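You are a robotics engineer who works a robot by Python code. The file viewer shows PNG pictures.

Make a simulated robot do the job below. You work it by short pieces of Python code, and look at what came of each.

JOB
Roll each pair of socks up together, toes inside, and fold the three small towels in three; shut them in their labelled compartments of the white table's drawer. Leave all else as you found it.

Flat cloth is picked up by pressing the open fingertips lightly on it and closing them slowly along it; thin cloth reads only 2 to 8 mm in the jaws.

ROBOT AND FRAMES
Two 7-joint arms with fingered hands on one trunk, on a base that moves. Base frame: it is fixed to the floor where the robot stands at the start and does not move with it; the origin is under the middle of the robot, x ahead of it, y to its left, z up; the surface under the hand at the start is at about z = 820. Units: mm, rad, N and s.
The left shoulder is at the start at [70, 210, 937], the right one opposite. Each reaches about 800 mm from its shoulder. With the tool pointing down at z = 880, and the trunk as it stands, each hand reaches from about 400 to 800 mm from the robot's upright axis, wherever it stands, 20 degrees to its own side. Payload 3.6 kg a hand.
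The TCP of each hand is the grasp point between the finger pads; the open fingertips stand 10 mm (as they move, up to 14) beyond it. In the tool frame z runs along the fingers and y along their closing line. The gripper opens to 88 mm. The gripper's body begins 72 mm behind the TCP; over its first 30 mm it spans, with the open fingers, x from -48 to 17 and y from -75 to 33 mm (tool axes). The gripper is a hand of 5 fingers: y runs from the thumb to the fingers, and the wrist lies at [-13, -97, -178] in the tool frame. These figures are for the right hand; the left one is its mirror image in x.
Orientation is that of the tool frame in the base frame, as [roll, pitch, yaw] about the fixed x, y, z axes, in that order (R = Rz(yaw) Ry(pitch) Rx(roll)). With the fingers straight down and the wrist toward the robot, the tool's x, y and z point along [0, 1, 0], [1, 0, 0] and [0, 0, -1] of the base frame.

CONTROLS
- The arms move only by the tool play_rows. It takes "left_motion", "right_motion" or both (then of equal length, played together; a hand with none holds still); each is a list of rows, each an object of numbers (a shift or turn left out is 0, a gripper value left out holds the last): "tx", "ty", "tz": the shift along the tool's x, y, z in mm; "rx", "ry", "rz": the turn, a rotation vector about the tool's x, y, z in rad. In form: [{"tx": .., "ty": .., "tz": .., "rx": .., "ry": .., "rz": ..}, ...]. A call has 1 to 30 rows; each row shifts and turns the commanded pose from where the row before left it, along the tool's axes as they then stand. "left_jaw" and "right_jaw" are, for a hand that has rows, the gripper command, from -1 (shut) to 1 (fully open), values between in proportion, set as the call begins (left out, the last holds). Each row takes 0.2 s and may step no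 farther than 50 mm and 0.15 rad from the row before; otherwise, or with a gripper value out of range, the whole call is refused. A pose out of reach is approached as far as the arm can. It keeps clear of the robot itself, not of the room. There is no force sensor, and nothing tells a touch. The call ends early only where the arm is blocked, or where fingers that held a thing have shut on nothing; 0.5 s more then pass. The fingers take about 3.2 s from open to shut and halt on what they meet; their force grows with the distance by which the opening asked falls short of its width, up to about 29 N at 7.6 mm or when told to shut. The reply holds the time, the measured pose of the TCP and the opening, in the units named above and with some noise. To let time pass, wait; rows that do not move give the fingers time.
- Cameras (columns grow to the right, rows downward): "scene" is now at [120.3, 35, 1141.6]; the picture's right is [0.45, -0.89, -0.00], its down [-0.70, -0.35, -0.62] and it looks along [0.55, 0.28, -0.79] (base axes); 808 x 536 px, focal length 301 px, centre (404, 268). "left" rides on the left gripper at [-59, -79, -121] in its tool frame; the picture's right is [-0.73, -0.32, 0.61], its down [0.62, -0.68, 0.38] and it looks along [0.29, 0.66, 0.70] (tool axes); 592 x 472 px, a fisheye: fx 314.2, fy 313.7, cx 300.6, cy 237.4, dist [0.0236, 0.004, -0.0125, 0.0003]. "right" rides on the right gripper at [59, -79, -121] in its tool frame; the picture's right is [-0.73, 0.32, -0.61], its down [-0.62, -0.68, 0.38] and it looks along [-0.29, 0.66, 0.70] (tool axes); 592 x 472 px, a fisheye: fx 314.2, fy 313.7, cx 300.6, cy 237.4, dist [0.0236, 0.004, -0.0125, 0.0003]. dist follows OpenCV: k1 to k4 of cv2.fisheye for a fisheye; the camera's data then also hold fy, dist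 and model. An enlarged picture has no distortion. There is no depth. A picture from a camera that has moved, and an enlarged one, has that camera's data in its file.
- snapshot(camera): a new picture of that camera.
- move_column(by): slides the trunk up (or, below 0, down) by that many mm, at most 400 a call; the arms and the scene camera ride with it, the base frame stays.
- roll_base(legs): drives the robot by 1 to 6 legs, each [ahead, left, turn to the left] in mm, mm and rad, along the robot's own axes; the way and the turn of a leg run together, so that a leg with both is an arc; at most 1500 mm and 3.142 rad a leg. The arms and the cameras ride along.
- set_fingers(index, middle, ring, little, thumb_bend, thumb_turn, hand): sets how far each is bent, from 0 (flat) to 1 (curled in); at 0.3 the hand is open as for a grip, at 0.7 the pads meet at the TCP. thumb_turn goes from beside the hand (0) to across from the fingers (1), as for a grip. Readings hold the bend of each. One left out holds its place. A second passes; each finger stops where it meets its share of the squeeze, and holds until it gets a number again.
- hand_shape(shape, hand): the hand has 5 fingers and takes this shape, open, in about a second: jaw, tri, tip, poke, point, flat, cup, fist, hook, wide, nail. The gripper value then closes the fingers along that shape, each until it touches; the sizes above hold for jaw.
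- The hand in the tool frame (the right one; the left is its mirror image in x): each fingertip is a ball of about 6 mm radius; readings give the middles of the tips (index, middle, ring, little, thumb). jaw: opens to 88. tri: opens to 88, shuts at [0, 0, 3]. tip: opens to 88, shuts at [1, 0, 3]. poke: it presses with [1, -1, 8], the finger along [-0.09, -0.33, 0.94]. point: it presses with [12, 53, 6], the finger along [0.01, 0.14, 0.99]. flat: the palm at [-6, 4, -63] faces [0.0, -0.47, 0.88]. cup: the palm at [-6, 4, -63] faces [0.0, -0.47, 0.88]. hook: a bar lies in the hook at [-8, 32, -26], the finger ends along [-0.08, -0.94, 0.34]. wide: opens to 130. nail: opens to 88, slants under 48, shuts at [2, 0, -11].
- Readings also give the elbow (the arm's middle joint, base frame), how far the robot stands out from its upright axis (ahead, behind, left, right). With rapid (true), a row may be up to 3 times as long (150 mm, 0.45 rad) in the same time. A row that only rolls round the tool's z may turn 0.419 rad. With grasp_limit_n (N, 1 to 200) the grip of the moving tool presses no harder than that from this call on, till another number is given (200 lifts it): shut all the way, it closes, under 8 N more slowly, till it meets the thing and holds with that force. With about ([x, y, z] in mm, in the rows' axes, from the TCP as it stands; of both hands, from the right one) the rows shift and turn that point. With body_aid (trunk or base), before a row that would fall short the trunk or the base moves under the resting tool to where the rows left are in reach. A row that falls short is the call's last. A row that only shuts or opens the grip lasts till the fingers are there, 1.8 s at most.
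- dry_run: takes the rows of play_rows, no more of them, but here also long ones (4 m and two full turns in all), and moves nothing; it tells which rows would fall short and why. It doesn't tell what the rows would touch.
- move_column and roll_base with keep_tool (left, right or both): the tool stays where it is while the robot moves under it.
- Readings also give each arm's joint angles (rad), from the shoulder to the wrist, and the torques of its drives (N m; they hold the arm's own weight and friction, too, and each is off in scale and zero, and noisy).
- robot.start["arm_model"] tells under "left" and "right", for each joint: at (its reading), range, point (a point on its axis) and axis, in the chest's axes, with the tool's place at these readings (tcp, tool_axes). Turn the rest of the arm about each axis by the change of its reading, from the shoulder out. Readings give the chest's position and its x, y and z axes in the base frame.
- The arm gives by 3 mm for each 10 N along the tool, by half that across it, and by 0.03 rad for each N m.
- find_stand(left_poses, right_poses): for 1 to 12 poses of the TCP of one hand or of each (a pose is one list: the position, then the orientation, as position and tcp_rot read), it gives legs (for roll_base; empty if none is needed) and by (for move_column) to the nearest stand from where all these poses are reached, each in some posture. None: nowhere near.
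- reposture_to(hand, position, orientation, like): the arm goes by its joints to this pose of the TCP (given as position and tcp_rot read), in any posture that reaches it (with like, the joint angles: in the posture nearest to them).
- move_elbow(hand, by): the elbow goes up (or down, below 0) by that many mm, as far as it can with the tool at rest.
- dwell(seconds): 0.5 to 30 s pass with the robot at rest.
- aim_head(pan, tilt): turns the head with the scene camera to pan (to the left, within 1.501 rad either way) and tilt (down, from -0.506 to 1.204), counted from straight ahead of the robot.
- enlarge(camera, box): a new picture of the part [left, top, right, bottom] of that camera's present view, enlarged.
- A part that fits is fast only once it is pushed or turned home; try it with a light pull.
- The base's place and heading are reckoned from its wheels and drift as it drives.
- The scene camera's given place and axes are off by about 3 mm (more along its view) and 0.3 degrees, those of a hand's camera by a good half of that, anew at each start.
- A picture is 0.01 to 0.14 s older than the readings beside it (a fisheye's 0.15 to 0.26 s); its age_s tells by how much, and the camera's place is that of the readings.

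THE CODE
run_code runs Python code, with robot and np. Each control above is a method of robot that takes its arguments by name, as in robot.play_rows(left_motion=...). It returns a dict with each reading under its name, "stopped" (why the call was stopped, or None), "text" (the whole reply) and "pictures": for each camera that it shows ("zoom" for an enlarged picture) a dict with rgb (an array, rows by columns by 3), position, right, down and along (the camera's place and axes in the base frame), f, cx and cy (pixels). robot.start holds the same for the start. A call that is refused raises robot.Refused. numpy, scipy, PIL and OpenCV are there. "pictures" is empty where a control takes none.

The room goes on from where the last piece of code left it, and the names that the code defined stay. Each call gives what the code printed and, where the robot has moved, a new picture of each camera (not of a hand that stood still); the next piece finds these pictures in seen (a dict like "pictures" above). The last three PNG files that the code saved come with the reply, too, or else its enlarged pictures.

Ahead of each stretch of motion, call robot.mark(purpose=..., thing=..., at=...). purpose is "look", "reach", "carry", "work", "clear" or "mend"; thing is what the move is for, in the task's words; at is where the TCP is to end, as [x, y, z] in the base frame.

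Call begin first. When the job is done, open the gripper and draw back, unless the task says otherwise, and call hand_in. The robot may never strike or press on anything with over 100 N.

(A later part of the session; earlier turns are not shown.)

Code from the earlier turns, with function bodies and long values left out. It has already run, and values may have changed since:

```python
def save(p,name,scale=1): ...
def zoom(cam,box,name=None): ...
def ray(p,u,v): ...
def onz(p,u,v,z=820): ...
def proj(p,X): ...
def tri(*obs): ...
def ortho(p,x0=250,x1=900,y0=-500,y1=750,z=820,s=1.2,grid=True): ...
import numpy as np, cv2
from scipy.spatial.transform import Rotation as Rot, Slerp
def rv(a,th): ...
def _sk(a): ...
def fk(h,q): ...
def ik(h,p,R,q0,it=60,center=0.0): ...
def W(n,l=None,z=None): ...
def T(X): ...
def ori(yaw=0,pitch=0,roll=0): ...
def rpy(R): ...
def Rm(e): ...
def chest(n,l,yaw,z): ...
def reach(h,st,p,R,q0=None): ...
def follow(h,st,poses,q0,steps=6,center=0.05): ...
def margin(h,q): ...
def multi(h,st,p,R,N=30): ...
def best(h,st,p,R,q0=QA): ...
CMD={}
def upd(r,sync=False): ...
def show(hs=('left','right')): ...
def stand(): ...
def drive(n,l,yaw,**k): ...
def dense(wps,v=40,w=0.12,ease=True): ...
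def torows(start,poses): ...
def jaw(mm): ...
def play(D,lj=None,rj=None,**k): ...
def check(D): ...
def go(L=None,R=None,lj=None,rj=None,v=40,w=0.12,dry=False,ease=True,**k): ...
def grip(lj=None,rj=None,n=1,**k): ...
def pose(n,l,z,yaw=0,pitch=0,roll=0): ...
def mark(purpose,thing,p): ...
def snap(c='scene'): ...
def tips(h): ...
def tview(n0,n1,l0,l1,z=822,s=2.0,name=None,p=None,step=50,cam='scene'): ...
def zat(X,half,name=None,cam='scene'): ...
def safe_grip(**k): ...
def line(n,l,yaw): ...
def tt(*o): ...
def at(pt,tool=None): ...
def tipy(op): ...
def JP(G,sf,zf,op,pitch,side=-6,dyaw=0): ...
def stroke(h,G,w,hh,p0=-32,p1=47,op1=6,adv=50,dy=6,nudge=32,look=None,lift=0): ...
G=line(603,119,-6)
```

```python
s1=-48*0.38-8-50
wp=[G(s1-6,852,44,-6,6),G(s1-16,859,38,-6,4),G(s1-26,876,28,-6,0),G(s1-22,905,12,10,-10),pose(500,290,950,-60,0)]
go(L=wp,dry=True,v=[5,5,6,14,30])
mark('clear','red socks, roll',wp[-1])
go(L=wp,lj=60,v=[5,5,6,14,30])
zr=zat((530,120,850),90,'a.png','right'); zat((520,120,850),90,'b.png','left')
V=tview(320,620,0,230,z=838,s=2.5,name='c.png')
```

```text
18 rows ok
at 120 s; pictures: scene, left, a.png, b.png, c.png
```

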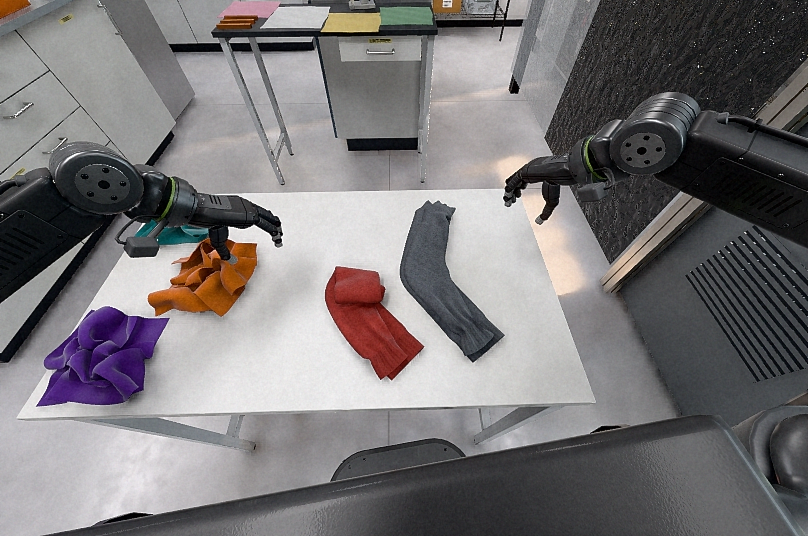

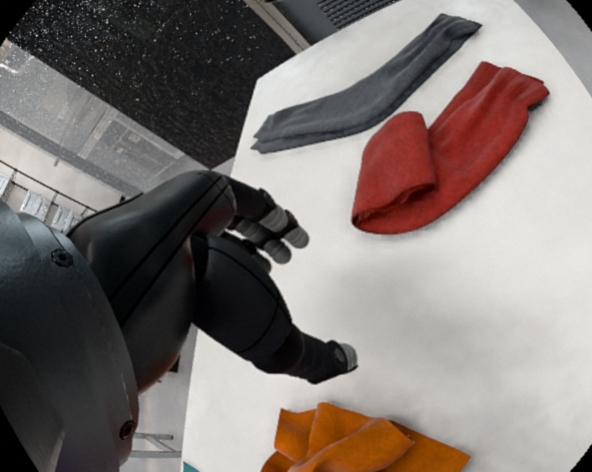

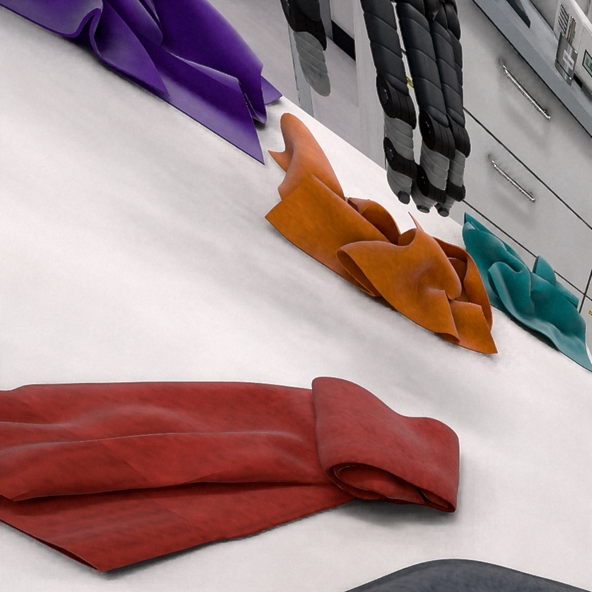

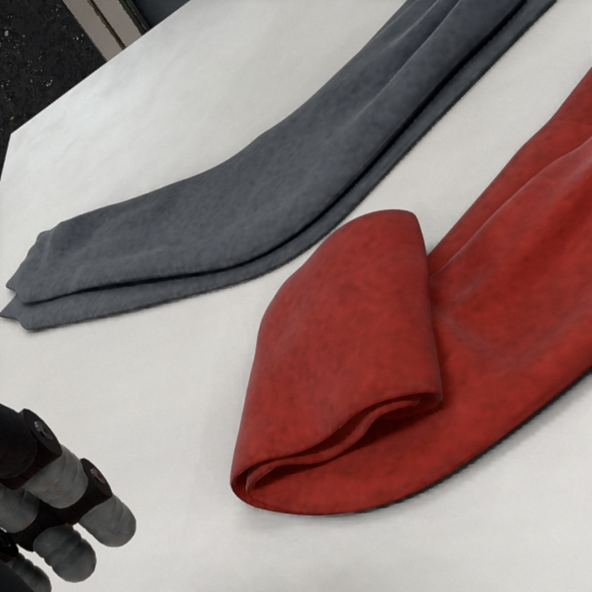

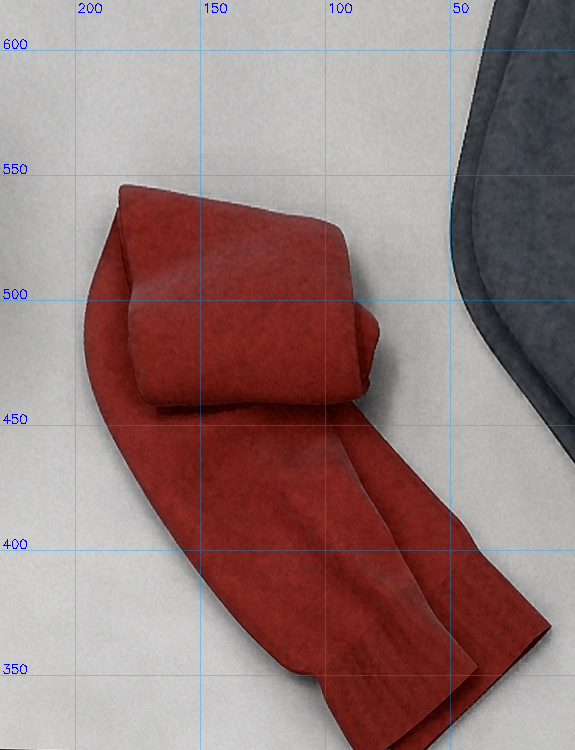

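```python
def JP(G,sf,zf,op,pitch,side=-6,dyaw=0):
    return at(G(sf,zf,pitch,side,dyaw),np.array([0,tipy(op),3.]))
def grasp(h,G,w,hh,zf=828.5,p0=-32,op1=6,pre=None,tz=None,sf1=None):
    sd=-6 if h=='left' else 6; K='L' if h=='left' else 'R'; J='lj' if h=='left' else 'rj'
    op0=min(88,w+16); tz=(828.5+hh*0.5) if tz is None else tz
    pa=-np.degrees(np.arcsin(min(0.5,(tz-zf)/(op0+12))))
    pre=pre or []
    go(**{K:pre+[JP(G,12,826+hh+10,op0,pa,sd),JP(G,10,zf,op0,pa,sd)],J:op0},v=[40]*len(pre)+[24,13],w=0.14)
    n=int(np.ceil((op0-op1)/5.5)); sf1=-w*0.38 if sf1 is None else sf1
    D={h:[JP(G,10+(sf1-10)*k/n,zf+1.5*k/n,op0+(op1-op0)*k/n,pa+(p0-pa)*k/n,sd) for k in range(1,n+1)]}
    ok,t=check(D); assert ok,t
    try: play(D,**{J:op1})
    except RuntimeError: pass
    return sf1-8
G=line(503,130,3)
mark('work','red socks, roll',G(-10,855))
s0=grasp('right',G,46,30,zf=836,tz=840,pre=[pose(520,20,930,15,-3)])
show(['right'])
zat((490,130,850),90,'a.png','left'); zoom('right',[140,150,400,420],'b.png')
```

```text
right T [478.4 134.6 843.4] err [-0.8 -0.2 -1.4] rot 0.003 open 2.7 q [ 1.66  0.19 -1.98  1.66  1.53 -1.17  1.54] elb [ 457. -149. 1157.]
at 127 s; pictures: scene, right, a.png, b.png
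```

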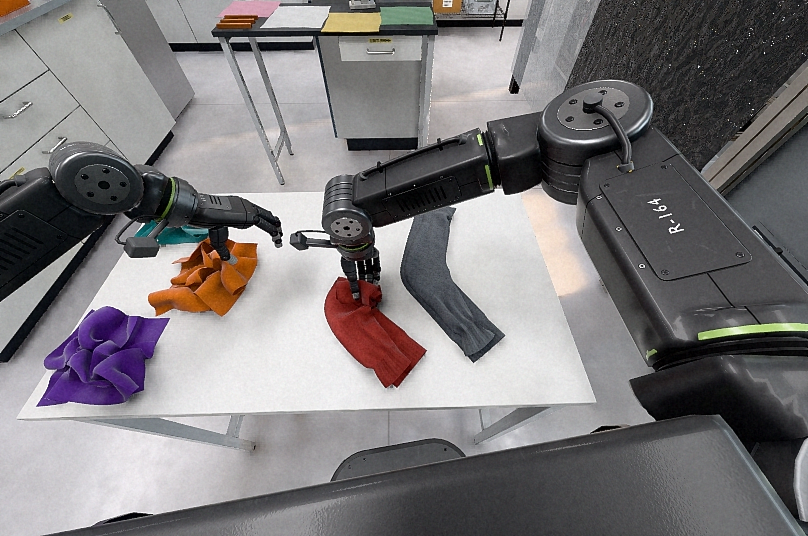

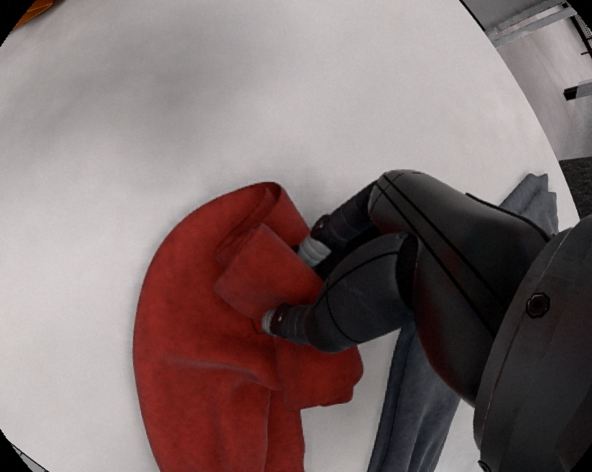

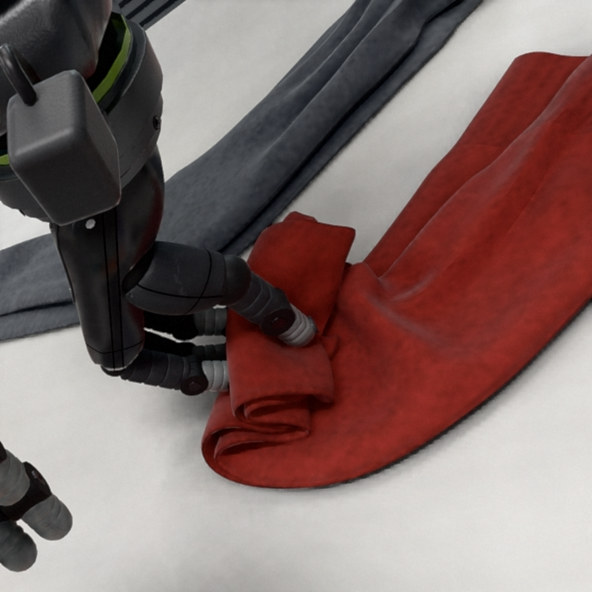

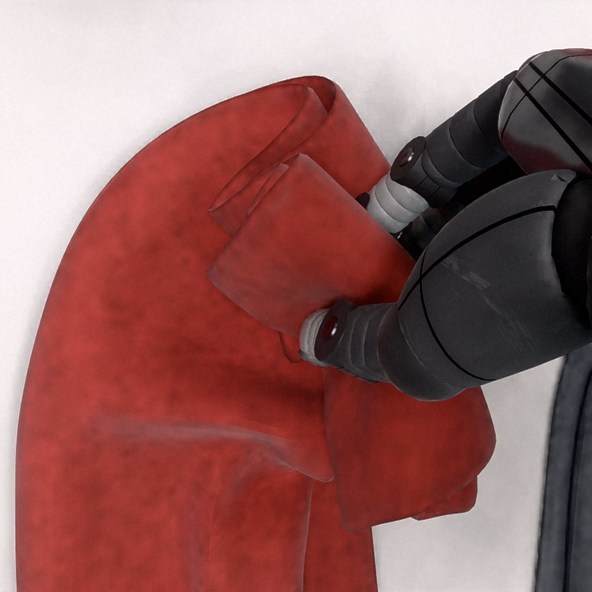

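```python
G2=line(479,129,10)
mark('work','red socks, roll',G2(85,853))
wp=[G2(3,868,-8,6,-5),G2(20,882,22,6,0),G2(50,872,44,6,6),G2(85,854,48,6,9)]
go(R=wp,v=12,w=0.13,rj=0)
show(['right'])
zat((560,140,850),100,'a.png','left'); zoom('right',[140,150,400,420],'b.png')
```

```text
right hand would fall short: row 10, 11, 12, 13, 14 (row 10: joint 3, 6 at its end (1 is at the shoulder); short by 7.0 mm and 0.087 rad; another posture of the arm reaches the last pose; with body_aid the robot looks for a place from which the rows are in reach)
right fingertips at the last pose, as now bent (base frame): [[588.0, 6.0, 856.0], [589.0, -9.0, 856.0], [584.0, -22.0, 854.0], [577.0, -36.0, 861.0], [574.0, 0.0, 841.0]]
Traceback (most recent call last):
  File "code43", line 4, in <module>
    go(R=wp,v=12,w=0.13,rj=0)
    ~~^^^^^^^^^^^^^^^^^^^^^^^
RuntimeError: unreachable
at 127 s; pictures: scene
```

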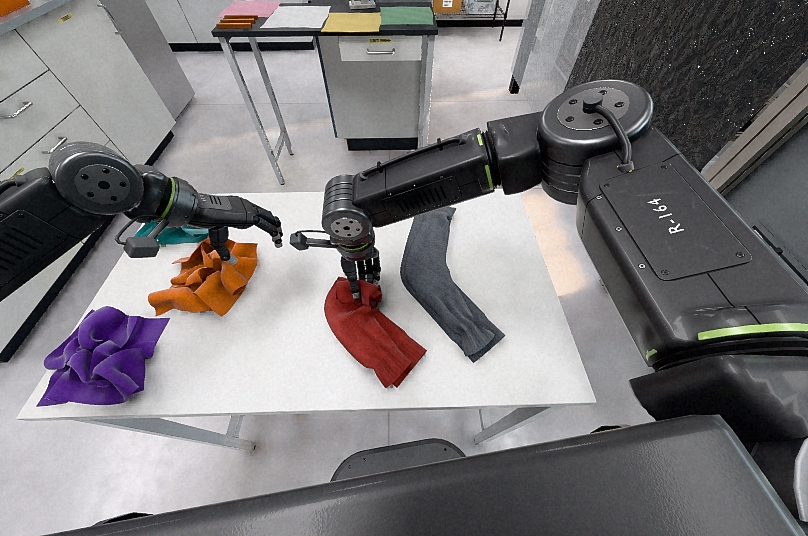

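```python
for dy,p1 in[(9,40),(15,48),(20,48),(25,48)]:
    wp=[G2(3,868,-8,6,-5+dy*0.2),G2(20,882,22,6,dy*0.5),G2(50,872,p1-4,6,dy*0.85),G2(85,854,p1,6,dy)]
    print(dy,p1); go(R=wp,v=12,w=0.13,dry=True)
```

```text
9 40
15 rows right hand would fall short: row 11, 13 (row 11: joint 3, 6 at its end (1 is at the shoulder); short by 9.0 mm and 0.07 rad; another posture of the arm reaches the last pose; with body_aid the robot looks for a place from which the rows are in reach)
right fingertips at the last pose, as now bent (base frame): [[588.0, 6.0, 855.0], [589.0, -9.0, 855.0], [584.0, -22.0, 853.0], [578.0, -36.0, 862.0], [572.0, 0.0, 842.0]]
15 48
15 rows right hand would fall short: row 10, 11, 12, 14 (row 10: joint 3, 6 at its end (1 is at the shoulder); short by 5.0 mm and 0.07 rad; another posture of the arm reaches the last pose; with body_aid the robot looks for a place from which the rows are in reach)
right fingertips at the last pose, as now bent (base frame): [[587.0, 7.0, 856.0], [590.0, -8.0, 856.0], [586.0, -22.0, 854.0], [580.0, -36.0, 861.0], [574.0, -1.0, 841.0]]
20 48
15 rows right hand would fall short: row 10, 11, 12 (row 10: joint 3, 6 at its end (1 is at the shoulder); short by 4.0 mm and 0.07 rad; another posture of the arm reaches the last pose; with body_aid the robot looks for a place from which the rows are in reach)
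right fingertips at the last pose, as now bent (base frame): [[587.0, 7.0, 856.0], [590.0, -7.0, 856.0], [588.0, -22.0, 853.0], [583.0, -36.0, 861.0], [574.0, -1.0, 841.0]]
25 48
16 rows right hand would fall short: row 11, 12 (row 11: joint 3, 6 at its end (1 is at the shoulder); short by 4.0 mm and 0.07 rad; another posture of the arm reaches the last pose; with body_aid the robot looks for a place from which the rows are in reach)
right fingertips at the last pose, as now bent (base frame): [[586.0, 8.0, 856.0], [591.0, -6.0, 856.0], [590.0, -21.0, 853.0], [586.0, -36.0, 861.0], [574.0, -2.0, 841.0]]
at 127 s; pictures: scene
```

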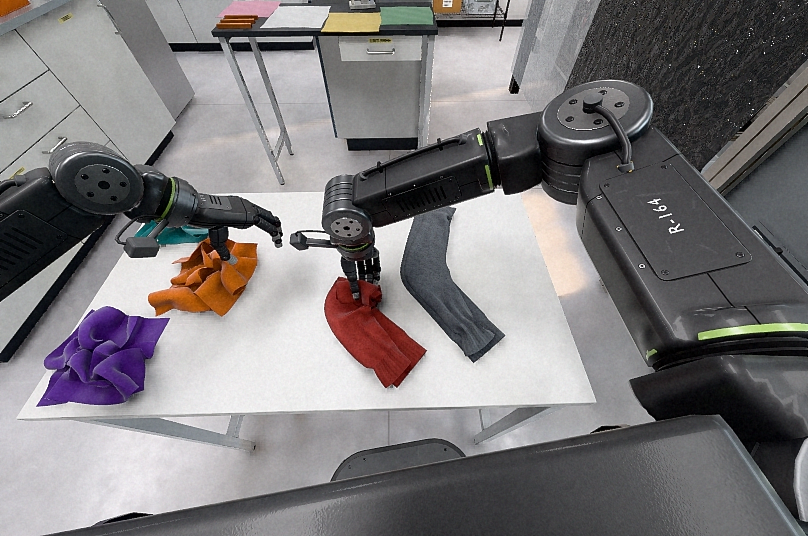

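```python
for dy,p1,v in[(15,48,12),(20,46,12),(20,46,8)]:
    wp=[G2(5,870,-15,6,dy*0.3),G2(35,884,5,6,dy),G2(65,876,28,6,dy),G2(90,854,p1,6,dy)]
    print(dy,p1); go(R=wp,v=v,w=0.12,dry=True)
```

```text
15 48
14 rows ok
20 46
14 rows ok
20 46
17 rows ok
at 127 s; pictures: scene
```

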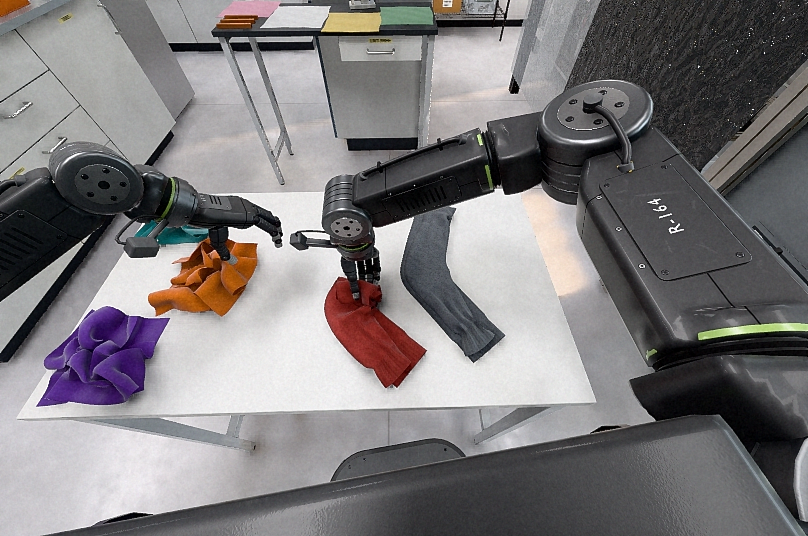

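```python
dy=15;p1=48
wp=[G2(5,870,-15,6,dy*0.3),G2(35,884,5,6,dy),G2(65,876,28,6,dy),G2(90,854,p1,6,dy)]
go(R=wp,v=12,w=0.12,rj=0)
show(['right'])
zat((560,140,850),100,'a.png','left'); zoom('right',[140,150,400,420],'b.png')
```

```text
right T [566.3 149.9 853.5] err [-0.3 -0.6 -0.5] rot 0.005 open 0.0 q [ 1.31  0.32 -2.12  1.88 -0.46 -1.41  2.06] elb [ 440. -192. 1053.]
at 131 s; pictures: scene, right, a.png, b.png
```

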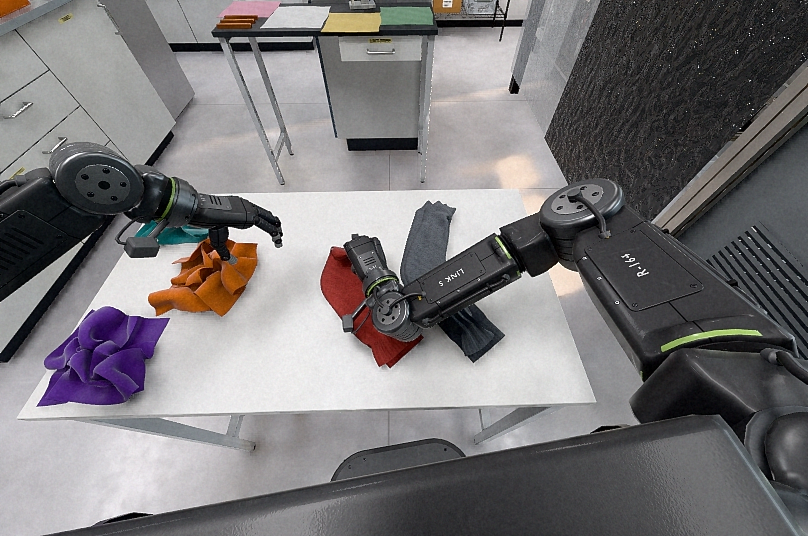

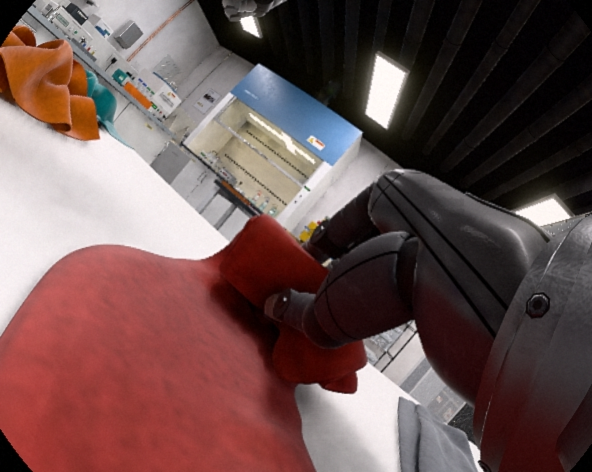

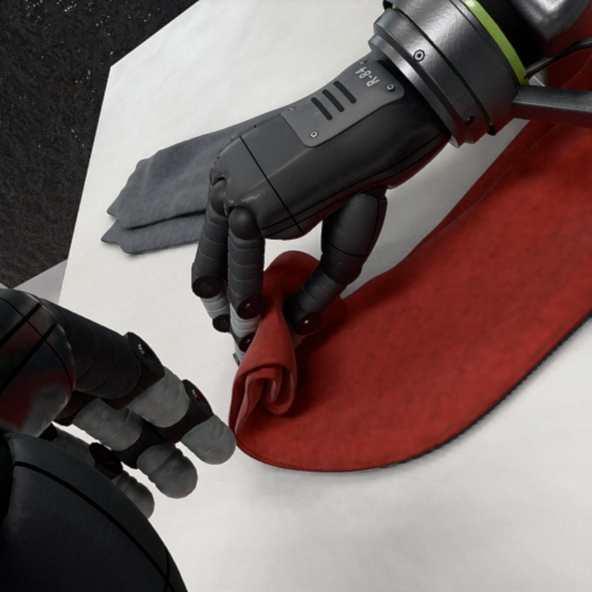

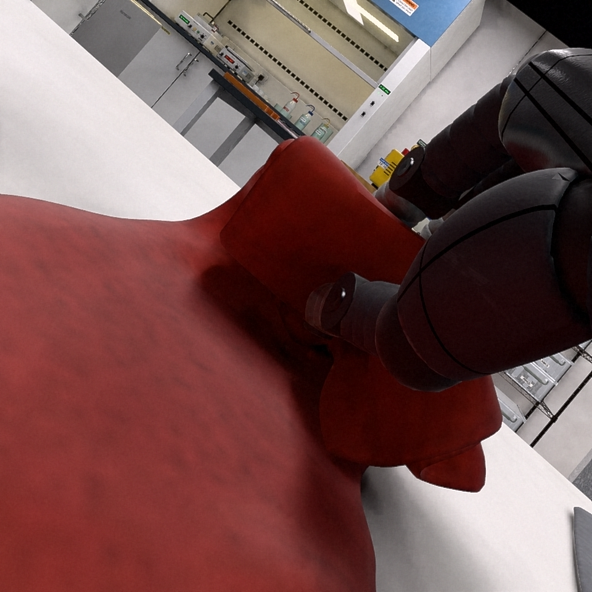

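```python
G3=line(566.5,150,25)
def FT(sf,zf,op,p,dyaw=0): return JP(G3,sf,zf,op,p,0,dyaw)
wp=[FT(2,851,0,48),FT(-4,854,11,46),FT(-10,858,22,42),FT(-15,864,33,38),FT(-18,874,44,32),FT(-10,895,55,20),FT(15,900,66,0)]
D={'right':[]}
prev=CMD['right']
for p in wp:
    mid=((prev[0]+p[0])/2,Slerp([0,1],Rot.from_matrix([prev[1],p[1]]))(0.5).as_matrix()); D['right']+=[mid,p]; prev=p
D['right']=D['right'][:-2]; print(check(D))
play(D,rj=64)
go(R=wp[-1],v=15)
zl=zat((550,140,850),90,'a.png','left'); zr=zat((550,140,845),90,'b.png','right')
V=tview(420,660,40,260,z=840,s=2.5,name='c.png',cam='right')
```

```text
(True, 'every row is in reach\nright fingertips at the last pose, as now bent (base frame): [[553.0, -1.0, 884.0], [552.0, -19.0, 884.0], [547.0, -31.0, 885.0], [546.0, -44.0, 895.0], [536.0, -7.0, 881.0]]')
at 136 s; pictures: scene, right, a.png, b.png, c.png
```

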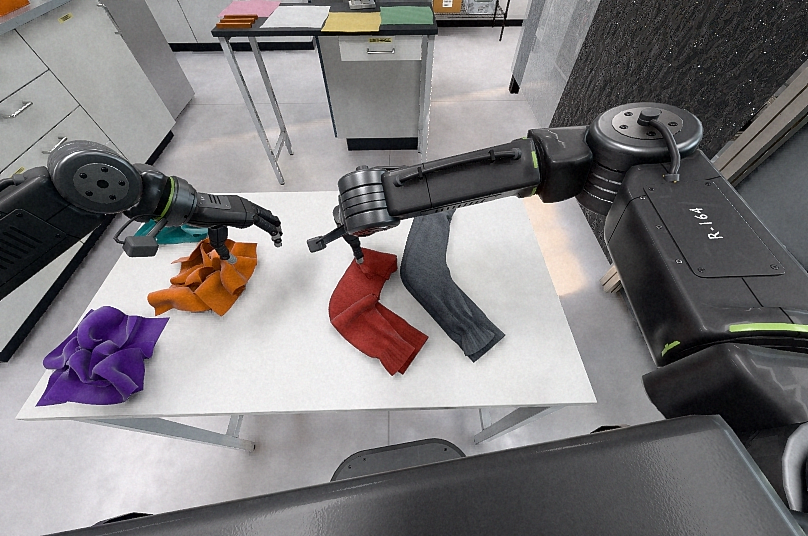

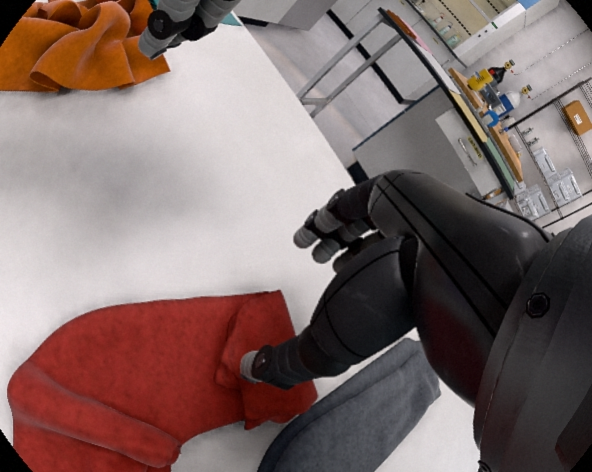

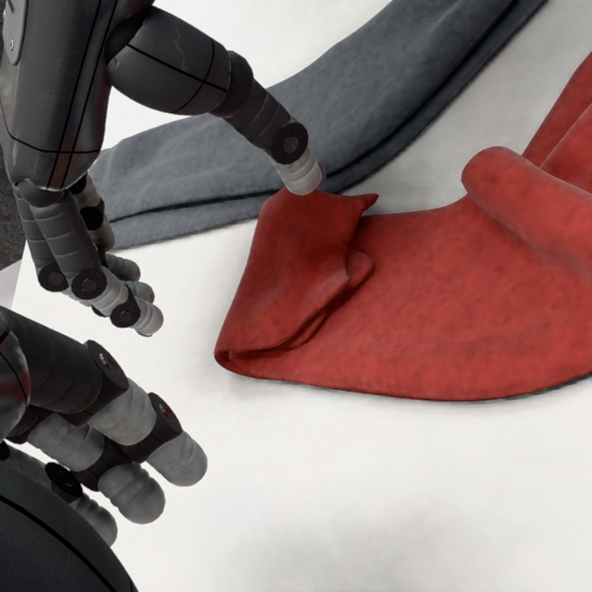

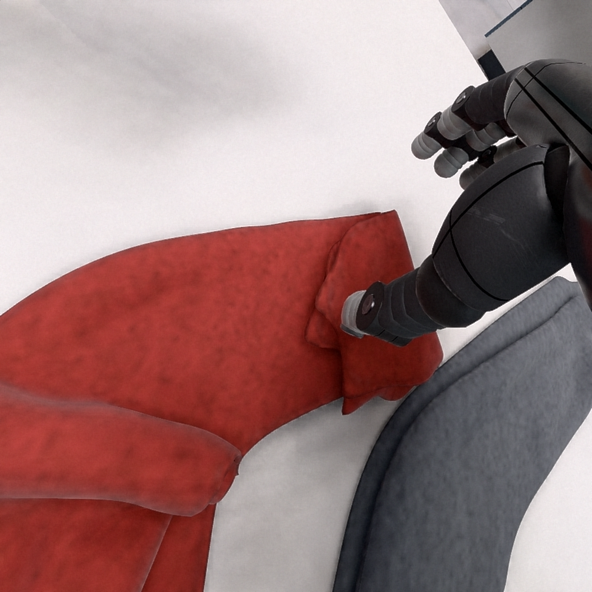

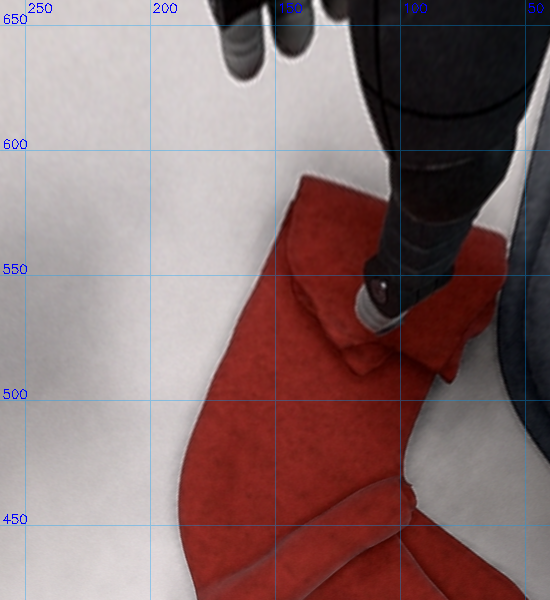

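```python
mark('mend','red socks, roll',pose(575,130,920))
go(R=[pose(540,20,935,45,0),pose(520,-110,930,65,5)],L=[pose(520,270,950,-45,0),pose(590,200,945,-25,-5)],lj=30,v=38)
V=tview(300,640,-20,240,z=835,s=2.5,name='a.png')
zr=zat((540,110,840),90,'b.png','right'); zl=zat((540,110,840),90,'c.png','left')
```

```text
at 139 s; pictures: scene, right, left, a.png, b.png, c.png
```

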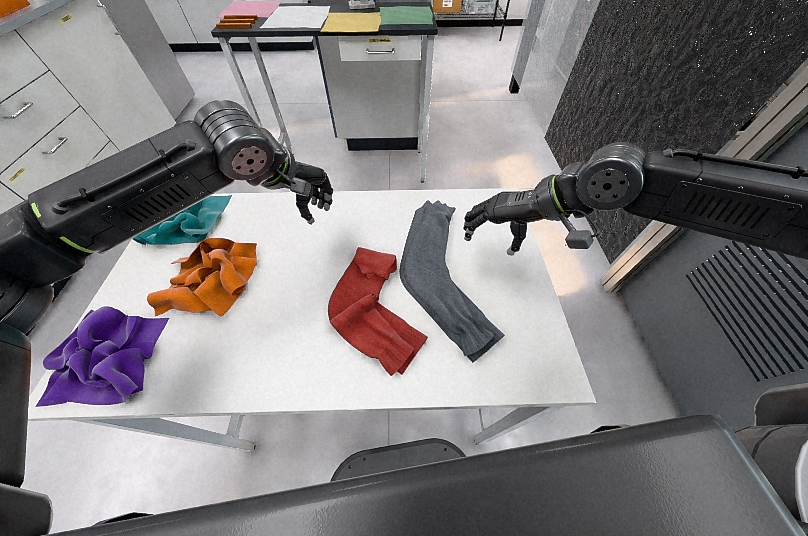

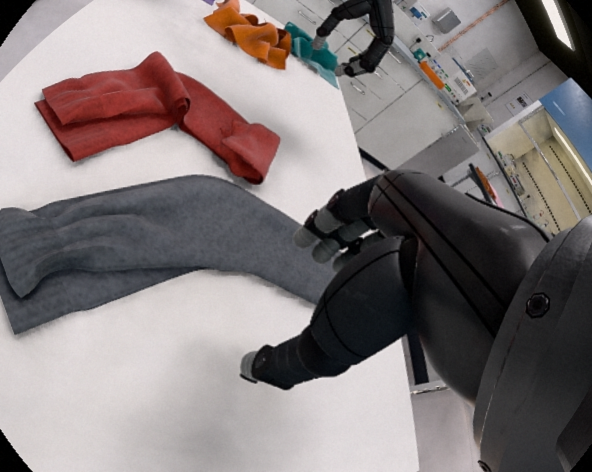

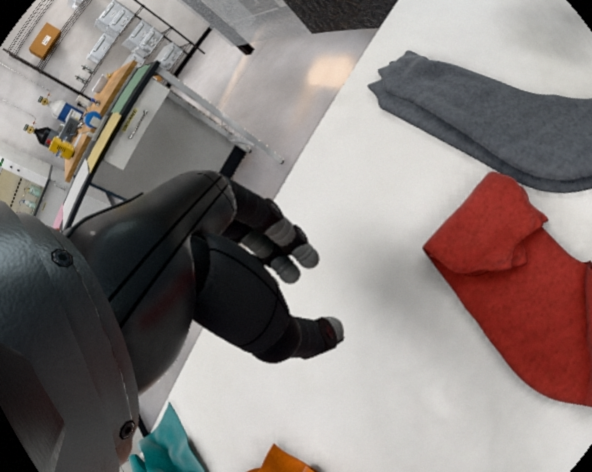

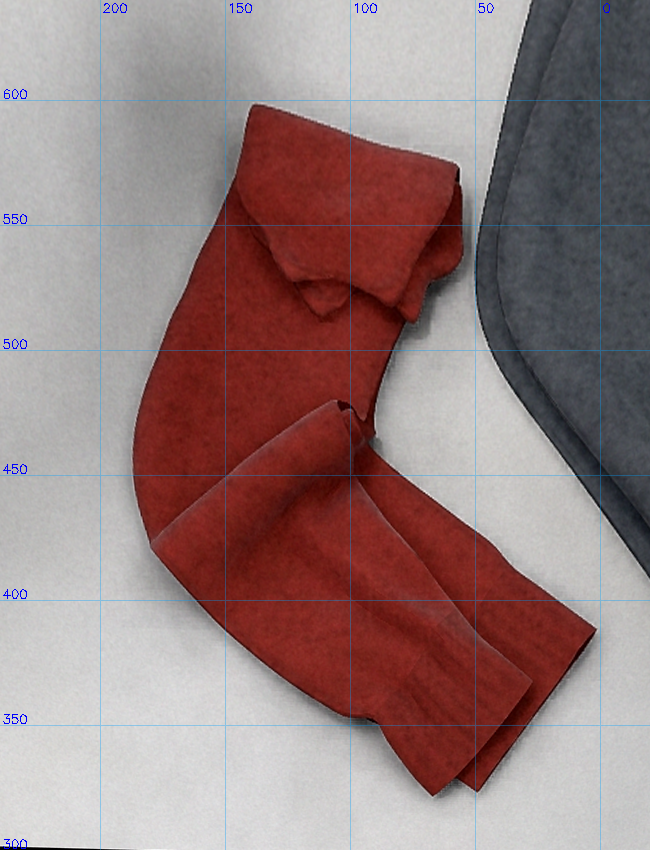

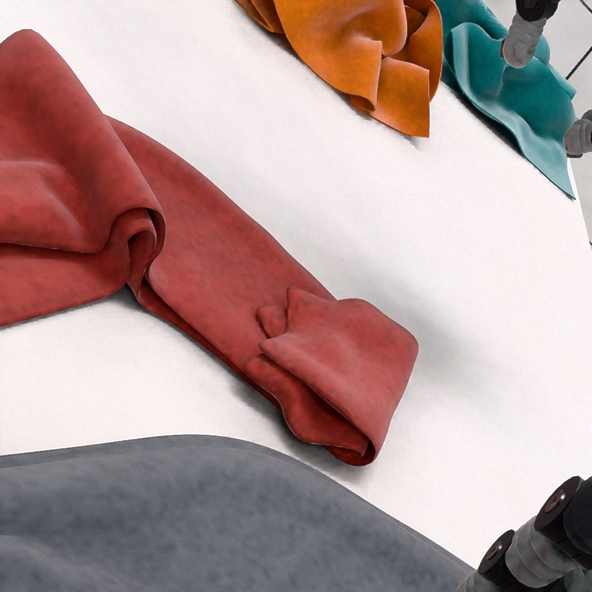

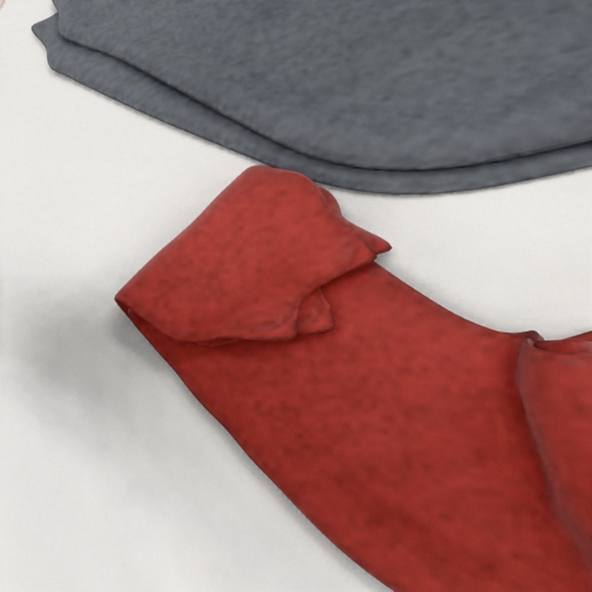

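```python
G=line(585,98,-17)
mark('mend','red socks, roll',G(0,990))
s0=grasp('left',G,20,20,zf=828.5,tz=837,p0=-25,op1=0,sf1=-10)
safe_grip(lj=0,n=1)
show(['left']); zat((565,105,845),80,'a.png','right')
go(L=[G(-14,880,-20,0),G(-20,950,-12,12),G(-15,1000,-8,22)],v=22)
zat((530,120,900),140,'b.png','right')
```

```text
left T [568.9  94.9 835.5] err [-0.8 -1.5  0.2] rot 0.003 open 0.0 q [ 1.42  0.24 -1.69  1.39  1.3  -1.24  0.79] elb [ 389.  346. 1094.]
at 146 s; pictures: scene, left, a.png, b.png
```

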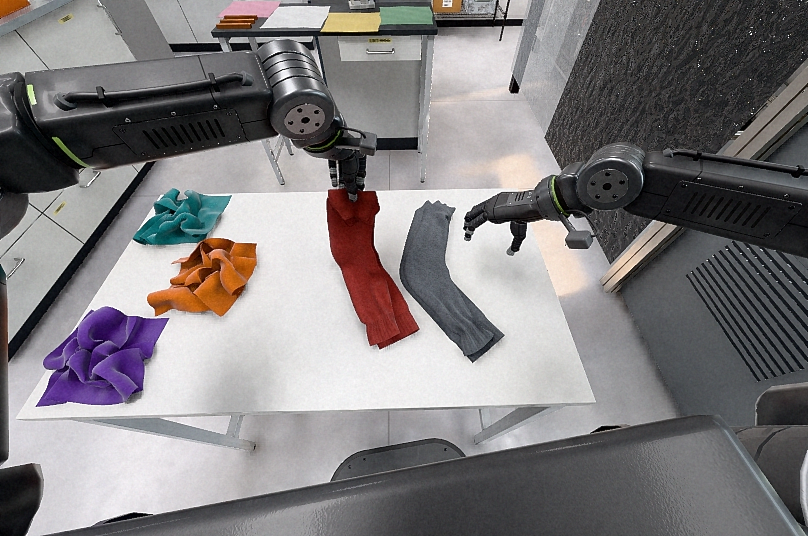

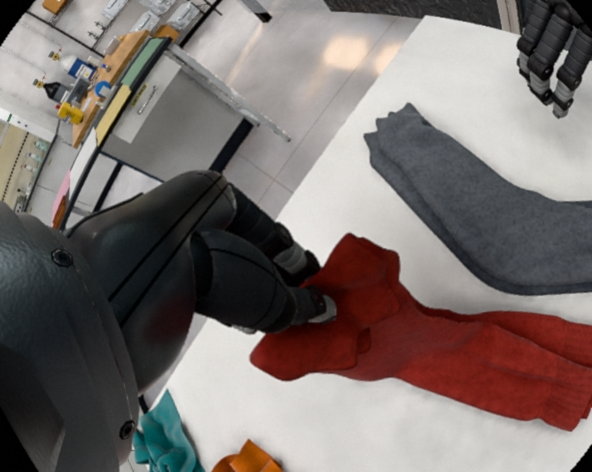

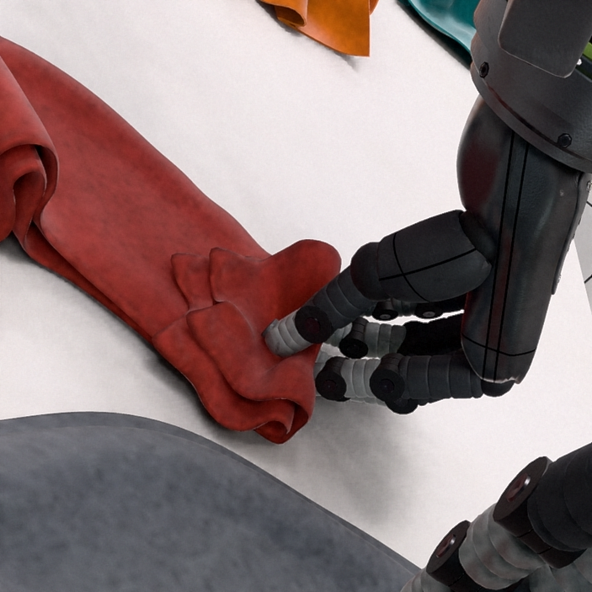

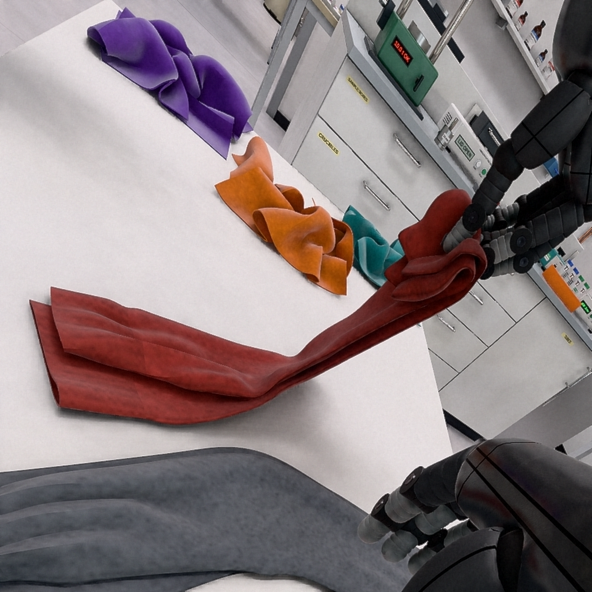

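```python
G=line(635,112,-14)
mark('work','red socks, roll',G(-52,851))
go(L=[G(-15,955,5),G(10,902,22),G(0,882,40)],v=[20,16,10],w=0.12)
zat((620,115,860),80,'a.png','right')
go(L=[G(-17,872,46),G(-36,860,47),G(-50,853,47)],v=8,w=0.12)
show(['left']); zat((600,115,850),80,'b.png','right')
```

```text
left T [586.1 123.1 852.5] err [-0.4 -1.  -0.5] rot 0.006 open 0.0 q [ 1.06  0.61 -1.78  1.92 -0.64 -1.07  1.85] elb [ 307.  442. 1006.]
at 151 s; pictures: scene, left, a.png, b.png
```

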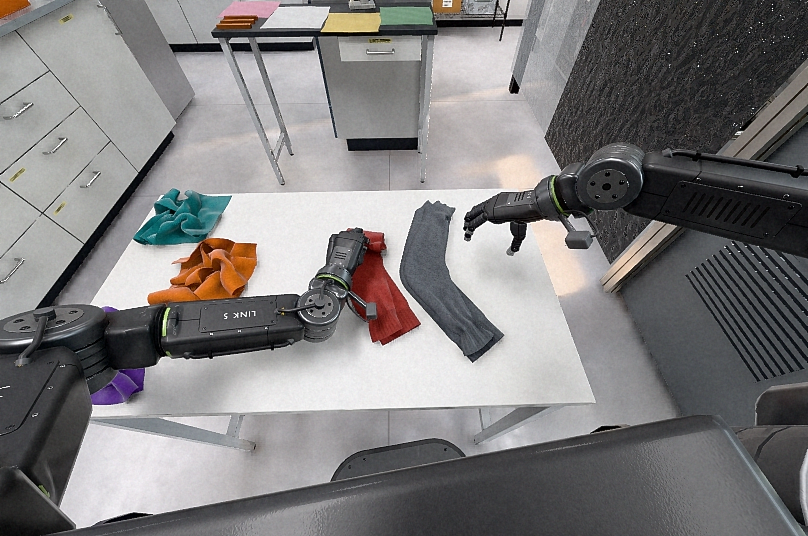

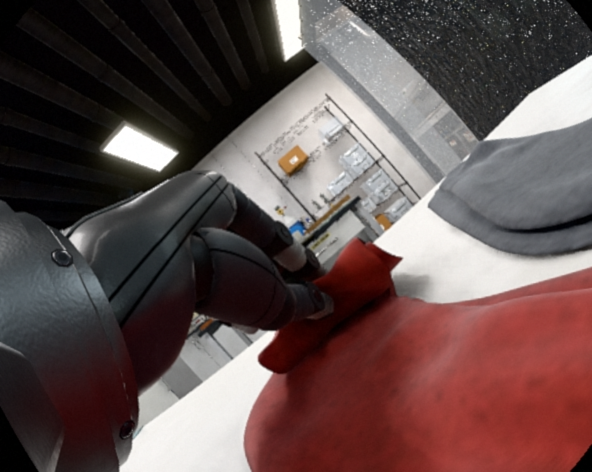

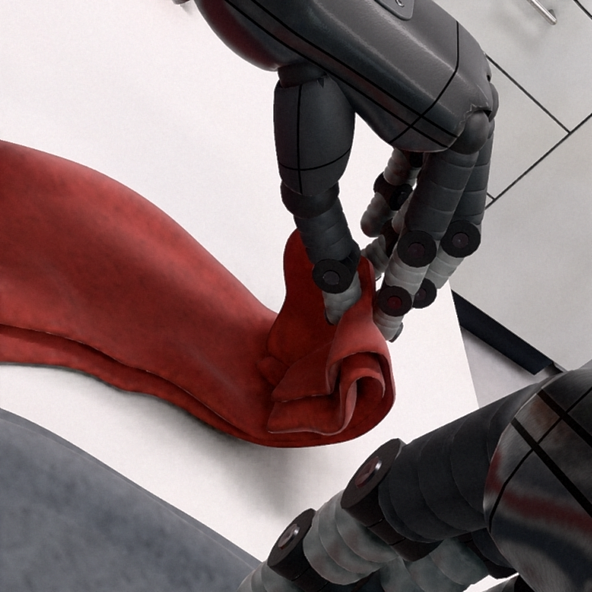

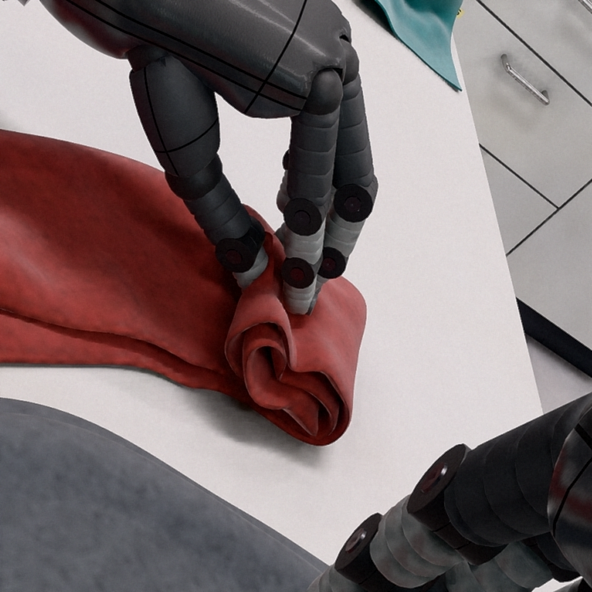

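```python
def release(h,G,s,z,p,sd=0,dy=0,op=30,back=0):
    K='L' if h=='left' else 'R'; J='lj' if h=='left' else 'rj'
    go(**{K:[G(s-1,z+2,p,sd,dy),G(s-5,z+8,p-2,sd,dy),G(s-14,z+24,p-8,sd,dy),G(s-10+back,z+52,p-35,sd,dy)],J:op},v=[1.2,3.5,9,16],w=0.13)
mark('work','red socks, roll',G(-60,905))
release('left',G,-50,853,47,op=36)
zr=zat((600,115,850),80,'a.png','right'); zl=zat((600,115,845),80,'b.png','left')
V=tview(460,680,20,230,z=838,s=2.5,name='c.png',cam='left')
```

```text
at 155 s; pictures: scene, left, a.png, b.png, c.png
```

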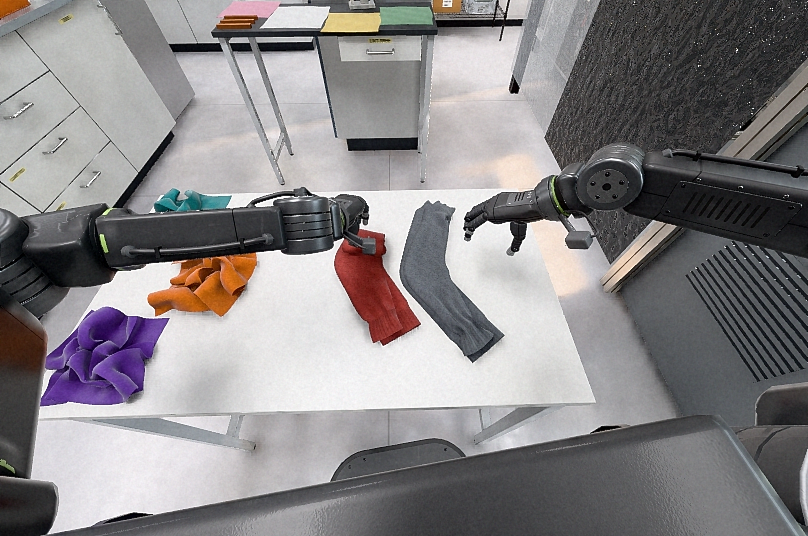

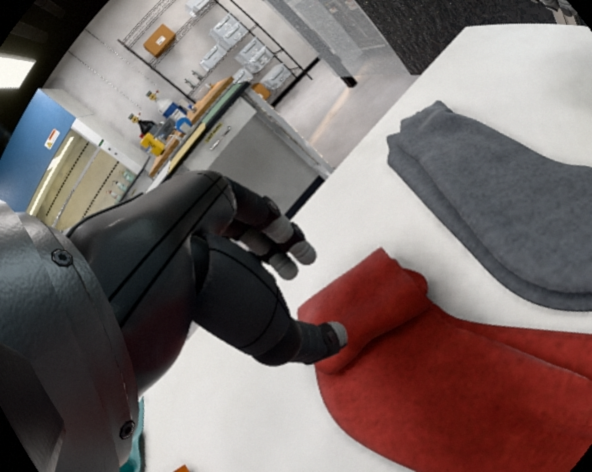

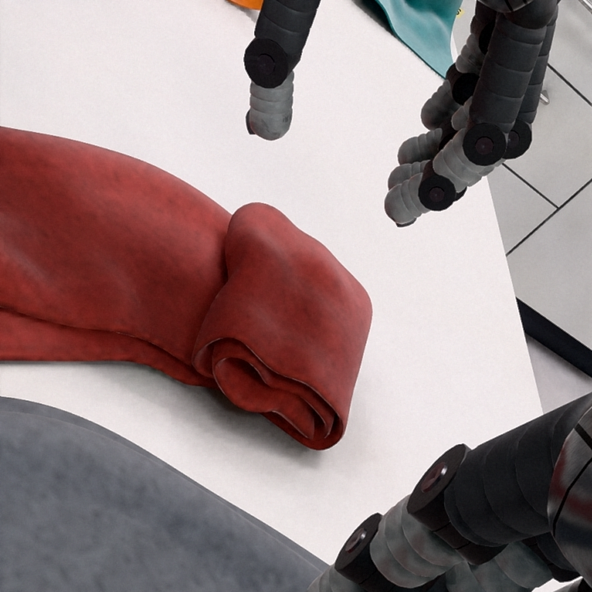

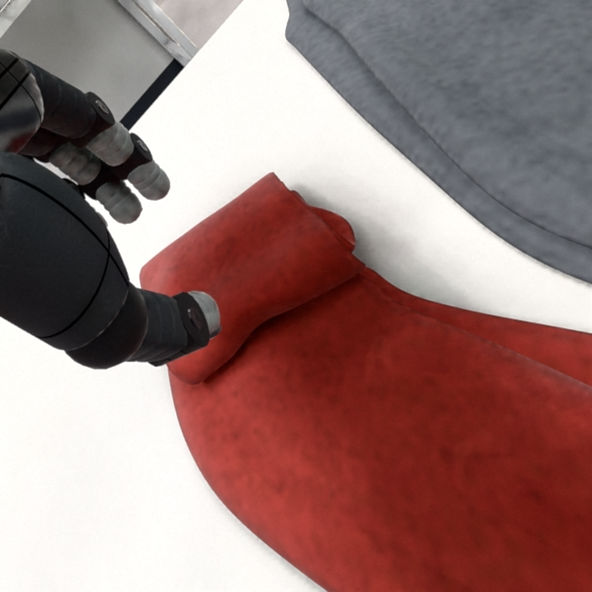

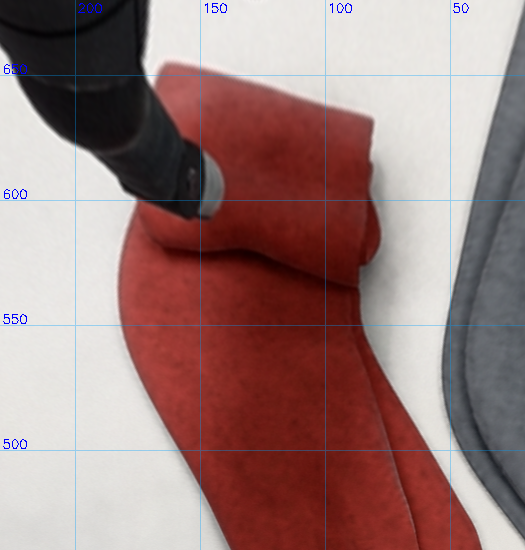

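```python
def dryseq(h,poses):
    t=robot.dry_run(**{h+'_motion':torows(CMD[h],poses)})['text']; return t.split('\n')[0][:260]
G=line(634,122,-13)
for h in('left','right'):
  sd=-6 if h=='left' else 6
  for yw,p1 in[(8,40),(14,36),(14,44),(20,44)]:
    H=line(635,135,yw)
    seq=[G(0,880,-15,sd),G(-10,835,-25,sd),G(-15,890,-10,sd,4),H(10,905,15,sd),H(0,895,p1-10,sd),H(-30,875,p1,sd),H(-58,860,p1,sd),H(-72,885,p1-8,sd)]
    print(h,yw,p1,dryseq(h,seq))
```

```text
left 8 40 left hand would fall short: row 6, 7 (row 6: joint 3, 6 at its end (1 is at the shoulder); short by 9.0 mm and 0.035 rad; another posture of the arm reaches the last pose; with body_aid the robot looks for a place from which the rows are in reach)
left 14 36 left hand would fall short: row 7 (row 7: joint 3, 6 at its end (1 is at the shoulder); short by 33.0 mm and 0.017 rad; another posture of the arm reaches the last pose; with body_aid the robot looks for a place from which the rows are in reach)
left 14 44 left hand would fall short: row 6, 7, 8 (row 6: joint 3, 6 at its end (1 is at the shoulder); short by 22.0 mm and 0.105 rad; another posture of the arm reaches the last pose; with body_aid the robot looks for a place from which the rows are in reach)
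left 20 44 left hand would fall short: row 6, 7, 8 (row 6: joint 3, 6 at its end (1 is at the shoulder); short by 25.0 mm and 0.122 rad; another posture of the arm reaches the last pose; with body_aid the robot looks for a place from which the rows are in reach)
right 8 40 right hand would fall short: row 2, 4, 5, 6, 7, 8 (row 2: the arm would meet the other arm; short by 10.0 mm and 0.035 rad; another posture of the arm reaches the last pose; with body_aid the robot looks for a place from which the rows are in reach)
right 14 36 right hand would fall short: row 2, 4, 5, 6, 7, 8 (row 2: the arm would meet the other arm; short by 10.0 mm and 0.035 rad; the last pose is in reach with the trunk moved by 50.0 mm; with body_aid the robot looks for a place from which the rows are in reach)
right 14 44 right hand would fall short: row 2, 4, 5, 6, 7, 8 (row 2: the arm would meet the other arm; short by 10.0 mm and 0.035 rad; another posture of the arm reaches the last pose; with body_aid the robot looks for a place from which the rows are in reach)
right 20 44 right hand would fall short: row 2, 4, 5, 6, 7, 8 (row 2: the arm would meet the other arm; short by 10.0 mm and 0.035 rad; another posture of the arm reaches the last pose; with body_aid the robot looks for a place from which the rows are in reach)
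at 155 s; pictures: scene
```

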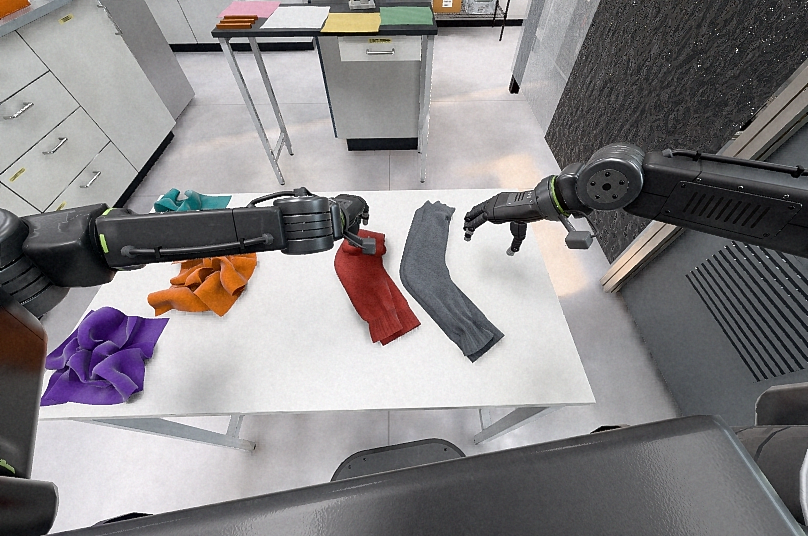

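```python
LPARK=pose(540,310,935,-70,5)
def dryseq2(Ls,Rs):
    n=max(len(Ls),len(Rs)); Ls=Ls+[Ls[-1]]*(n-len(Ls)); Rs=Rs+[Rs[-1]]*(n-len(Rs))
    t=robot.dry_run(left_motion=torows(CMD['left'],Ls),right_motion=torows(CMD['right'],Rs))['text']; return ' | '.join(x[:230] for x in t.split('\n') if 'fingertips' not in x)
for yw,p1 in[(14,36),(14,44),(20,44),(25,44)]:
    H=line(635,135,yw); sd=6
    seq=[pose(560,-20,920,30,0),G(0,880,-15,sd),G(-10,835,-25,sd),G(-15,890,-10,sd,10),H(10,905,15,sd),H(0,895,p1-10,sd),H(-30,875,p1,sd),H(-58,860,p1,sd),H(-72,885,p1-8,sd)]
    print(yw,p1,dryseq2([LPARK],seq))
```

```text
14 36 every row is in reach
14 44 every row is in reach
20 44 every row is in reach
25 44 every row is in reach
at 155 s; pictures: scene
```

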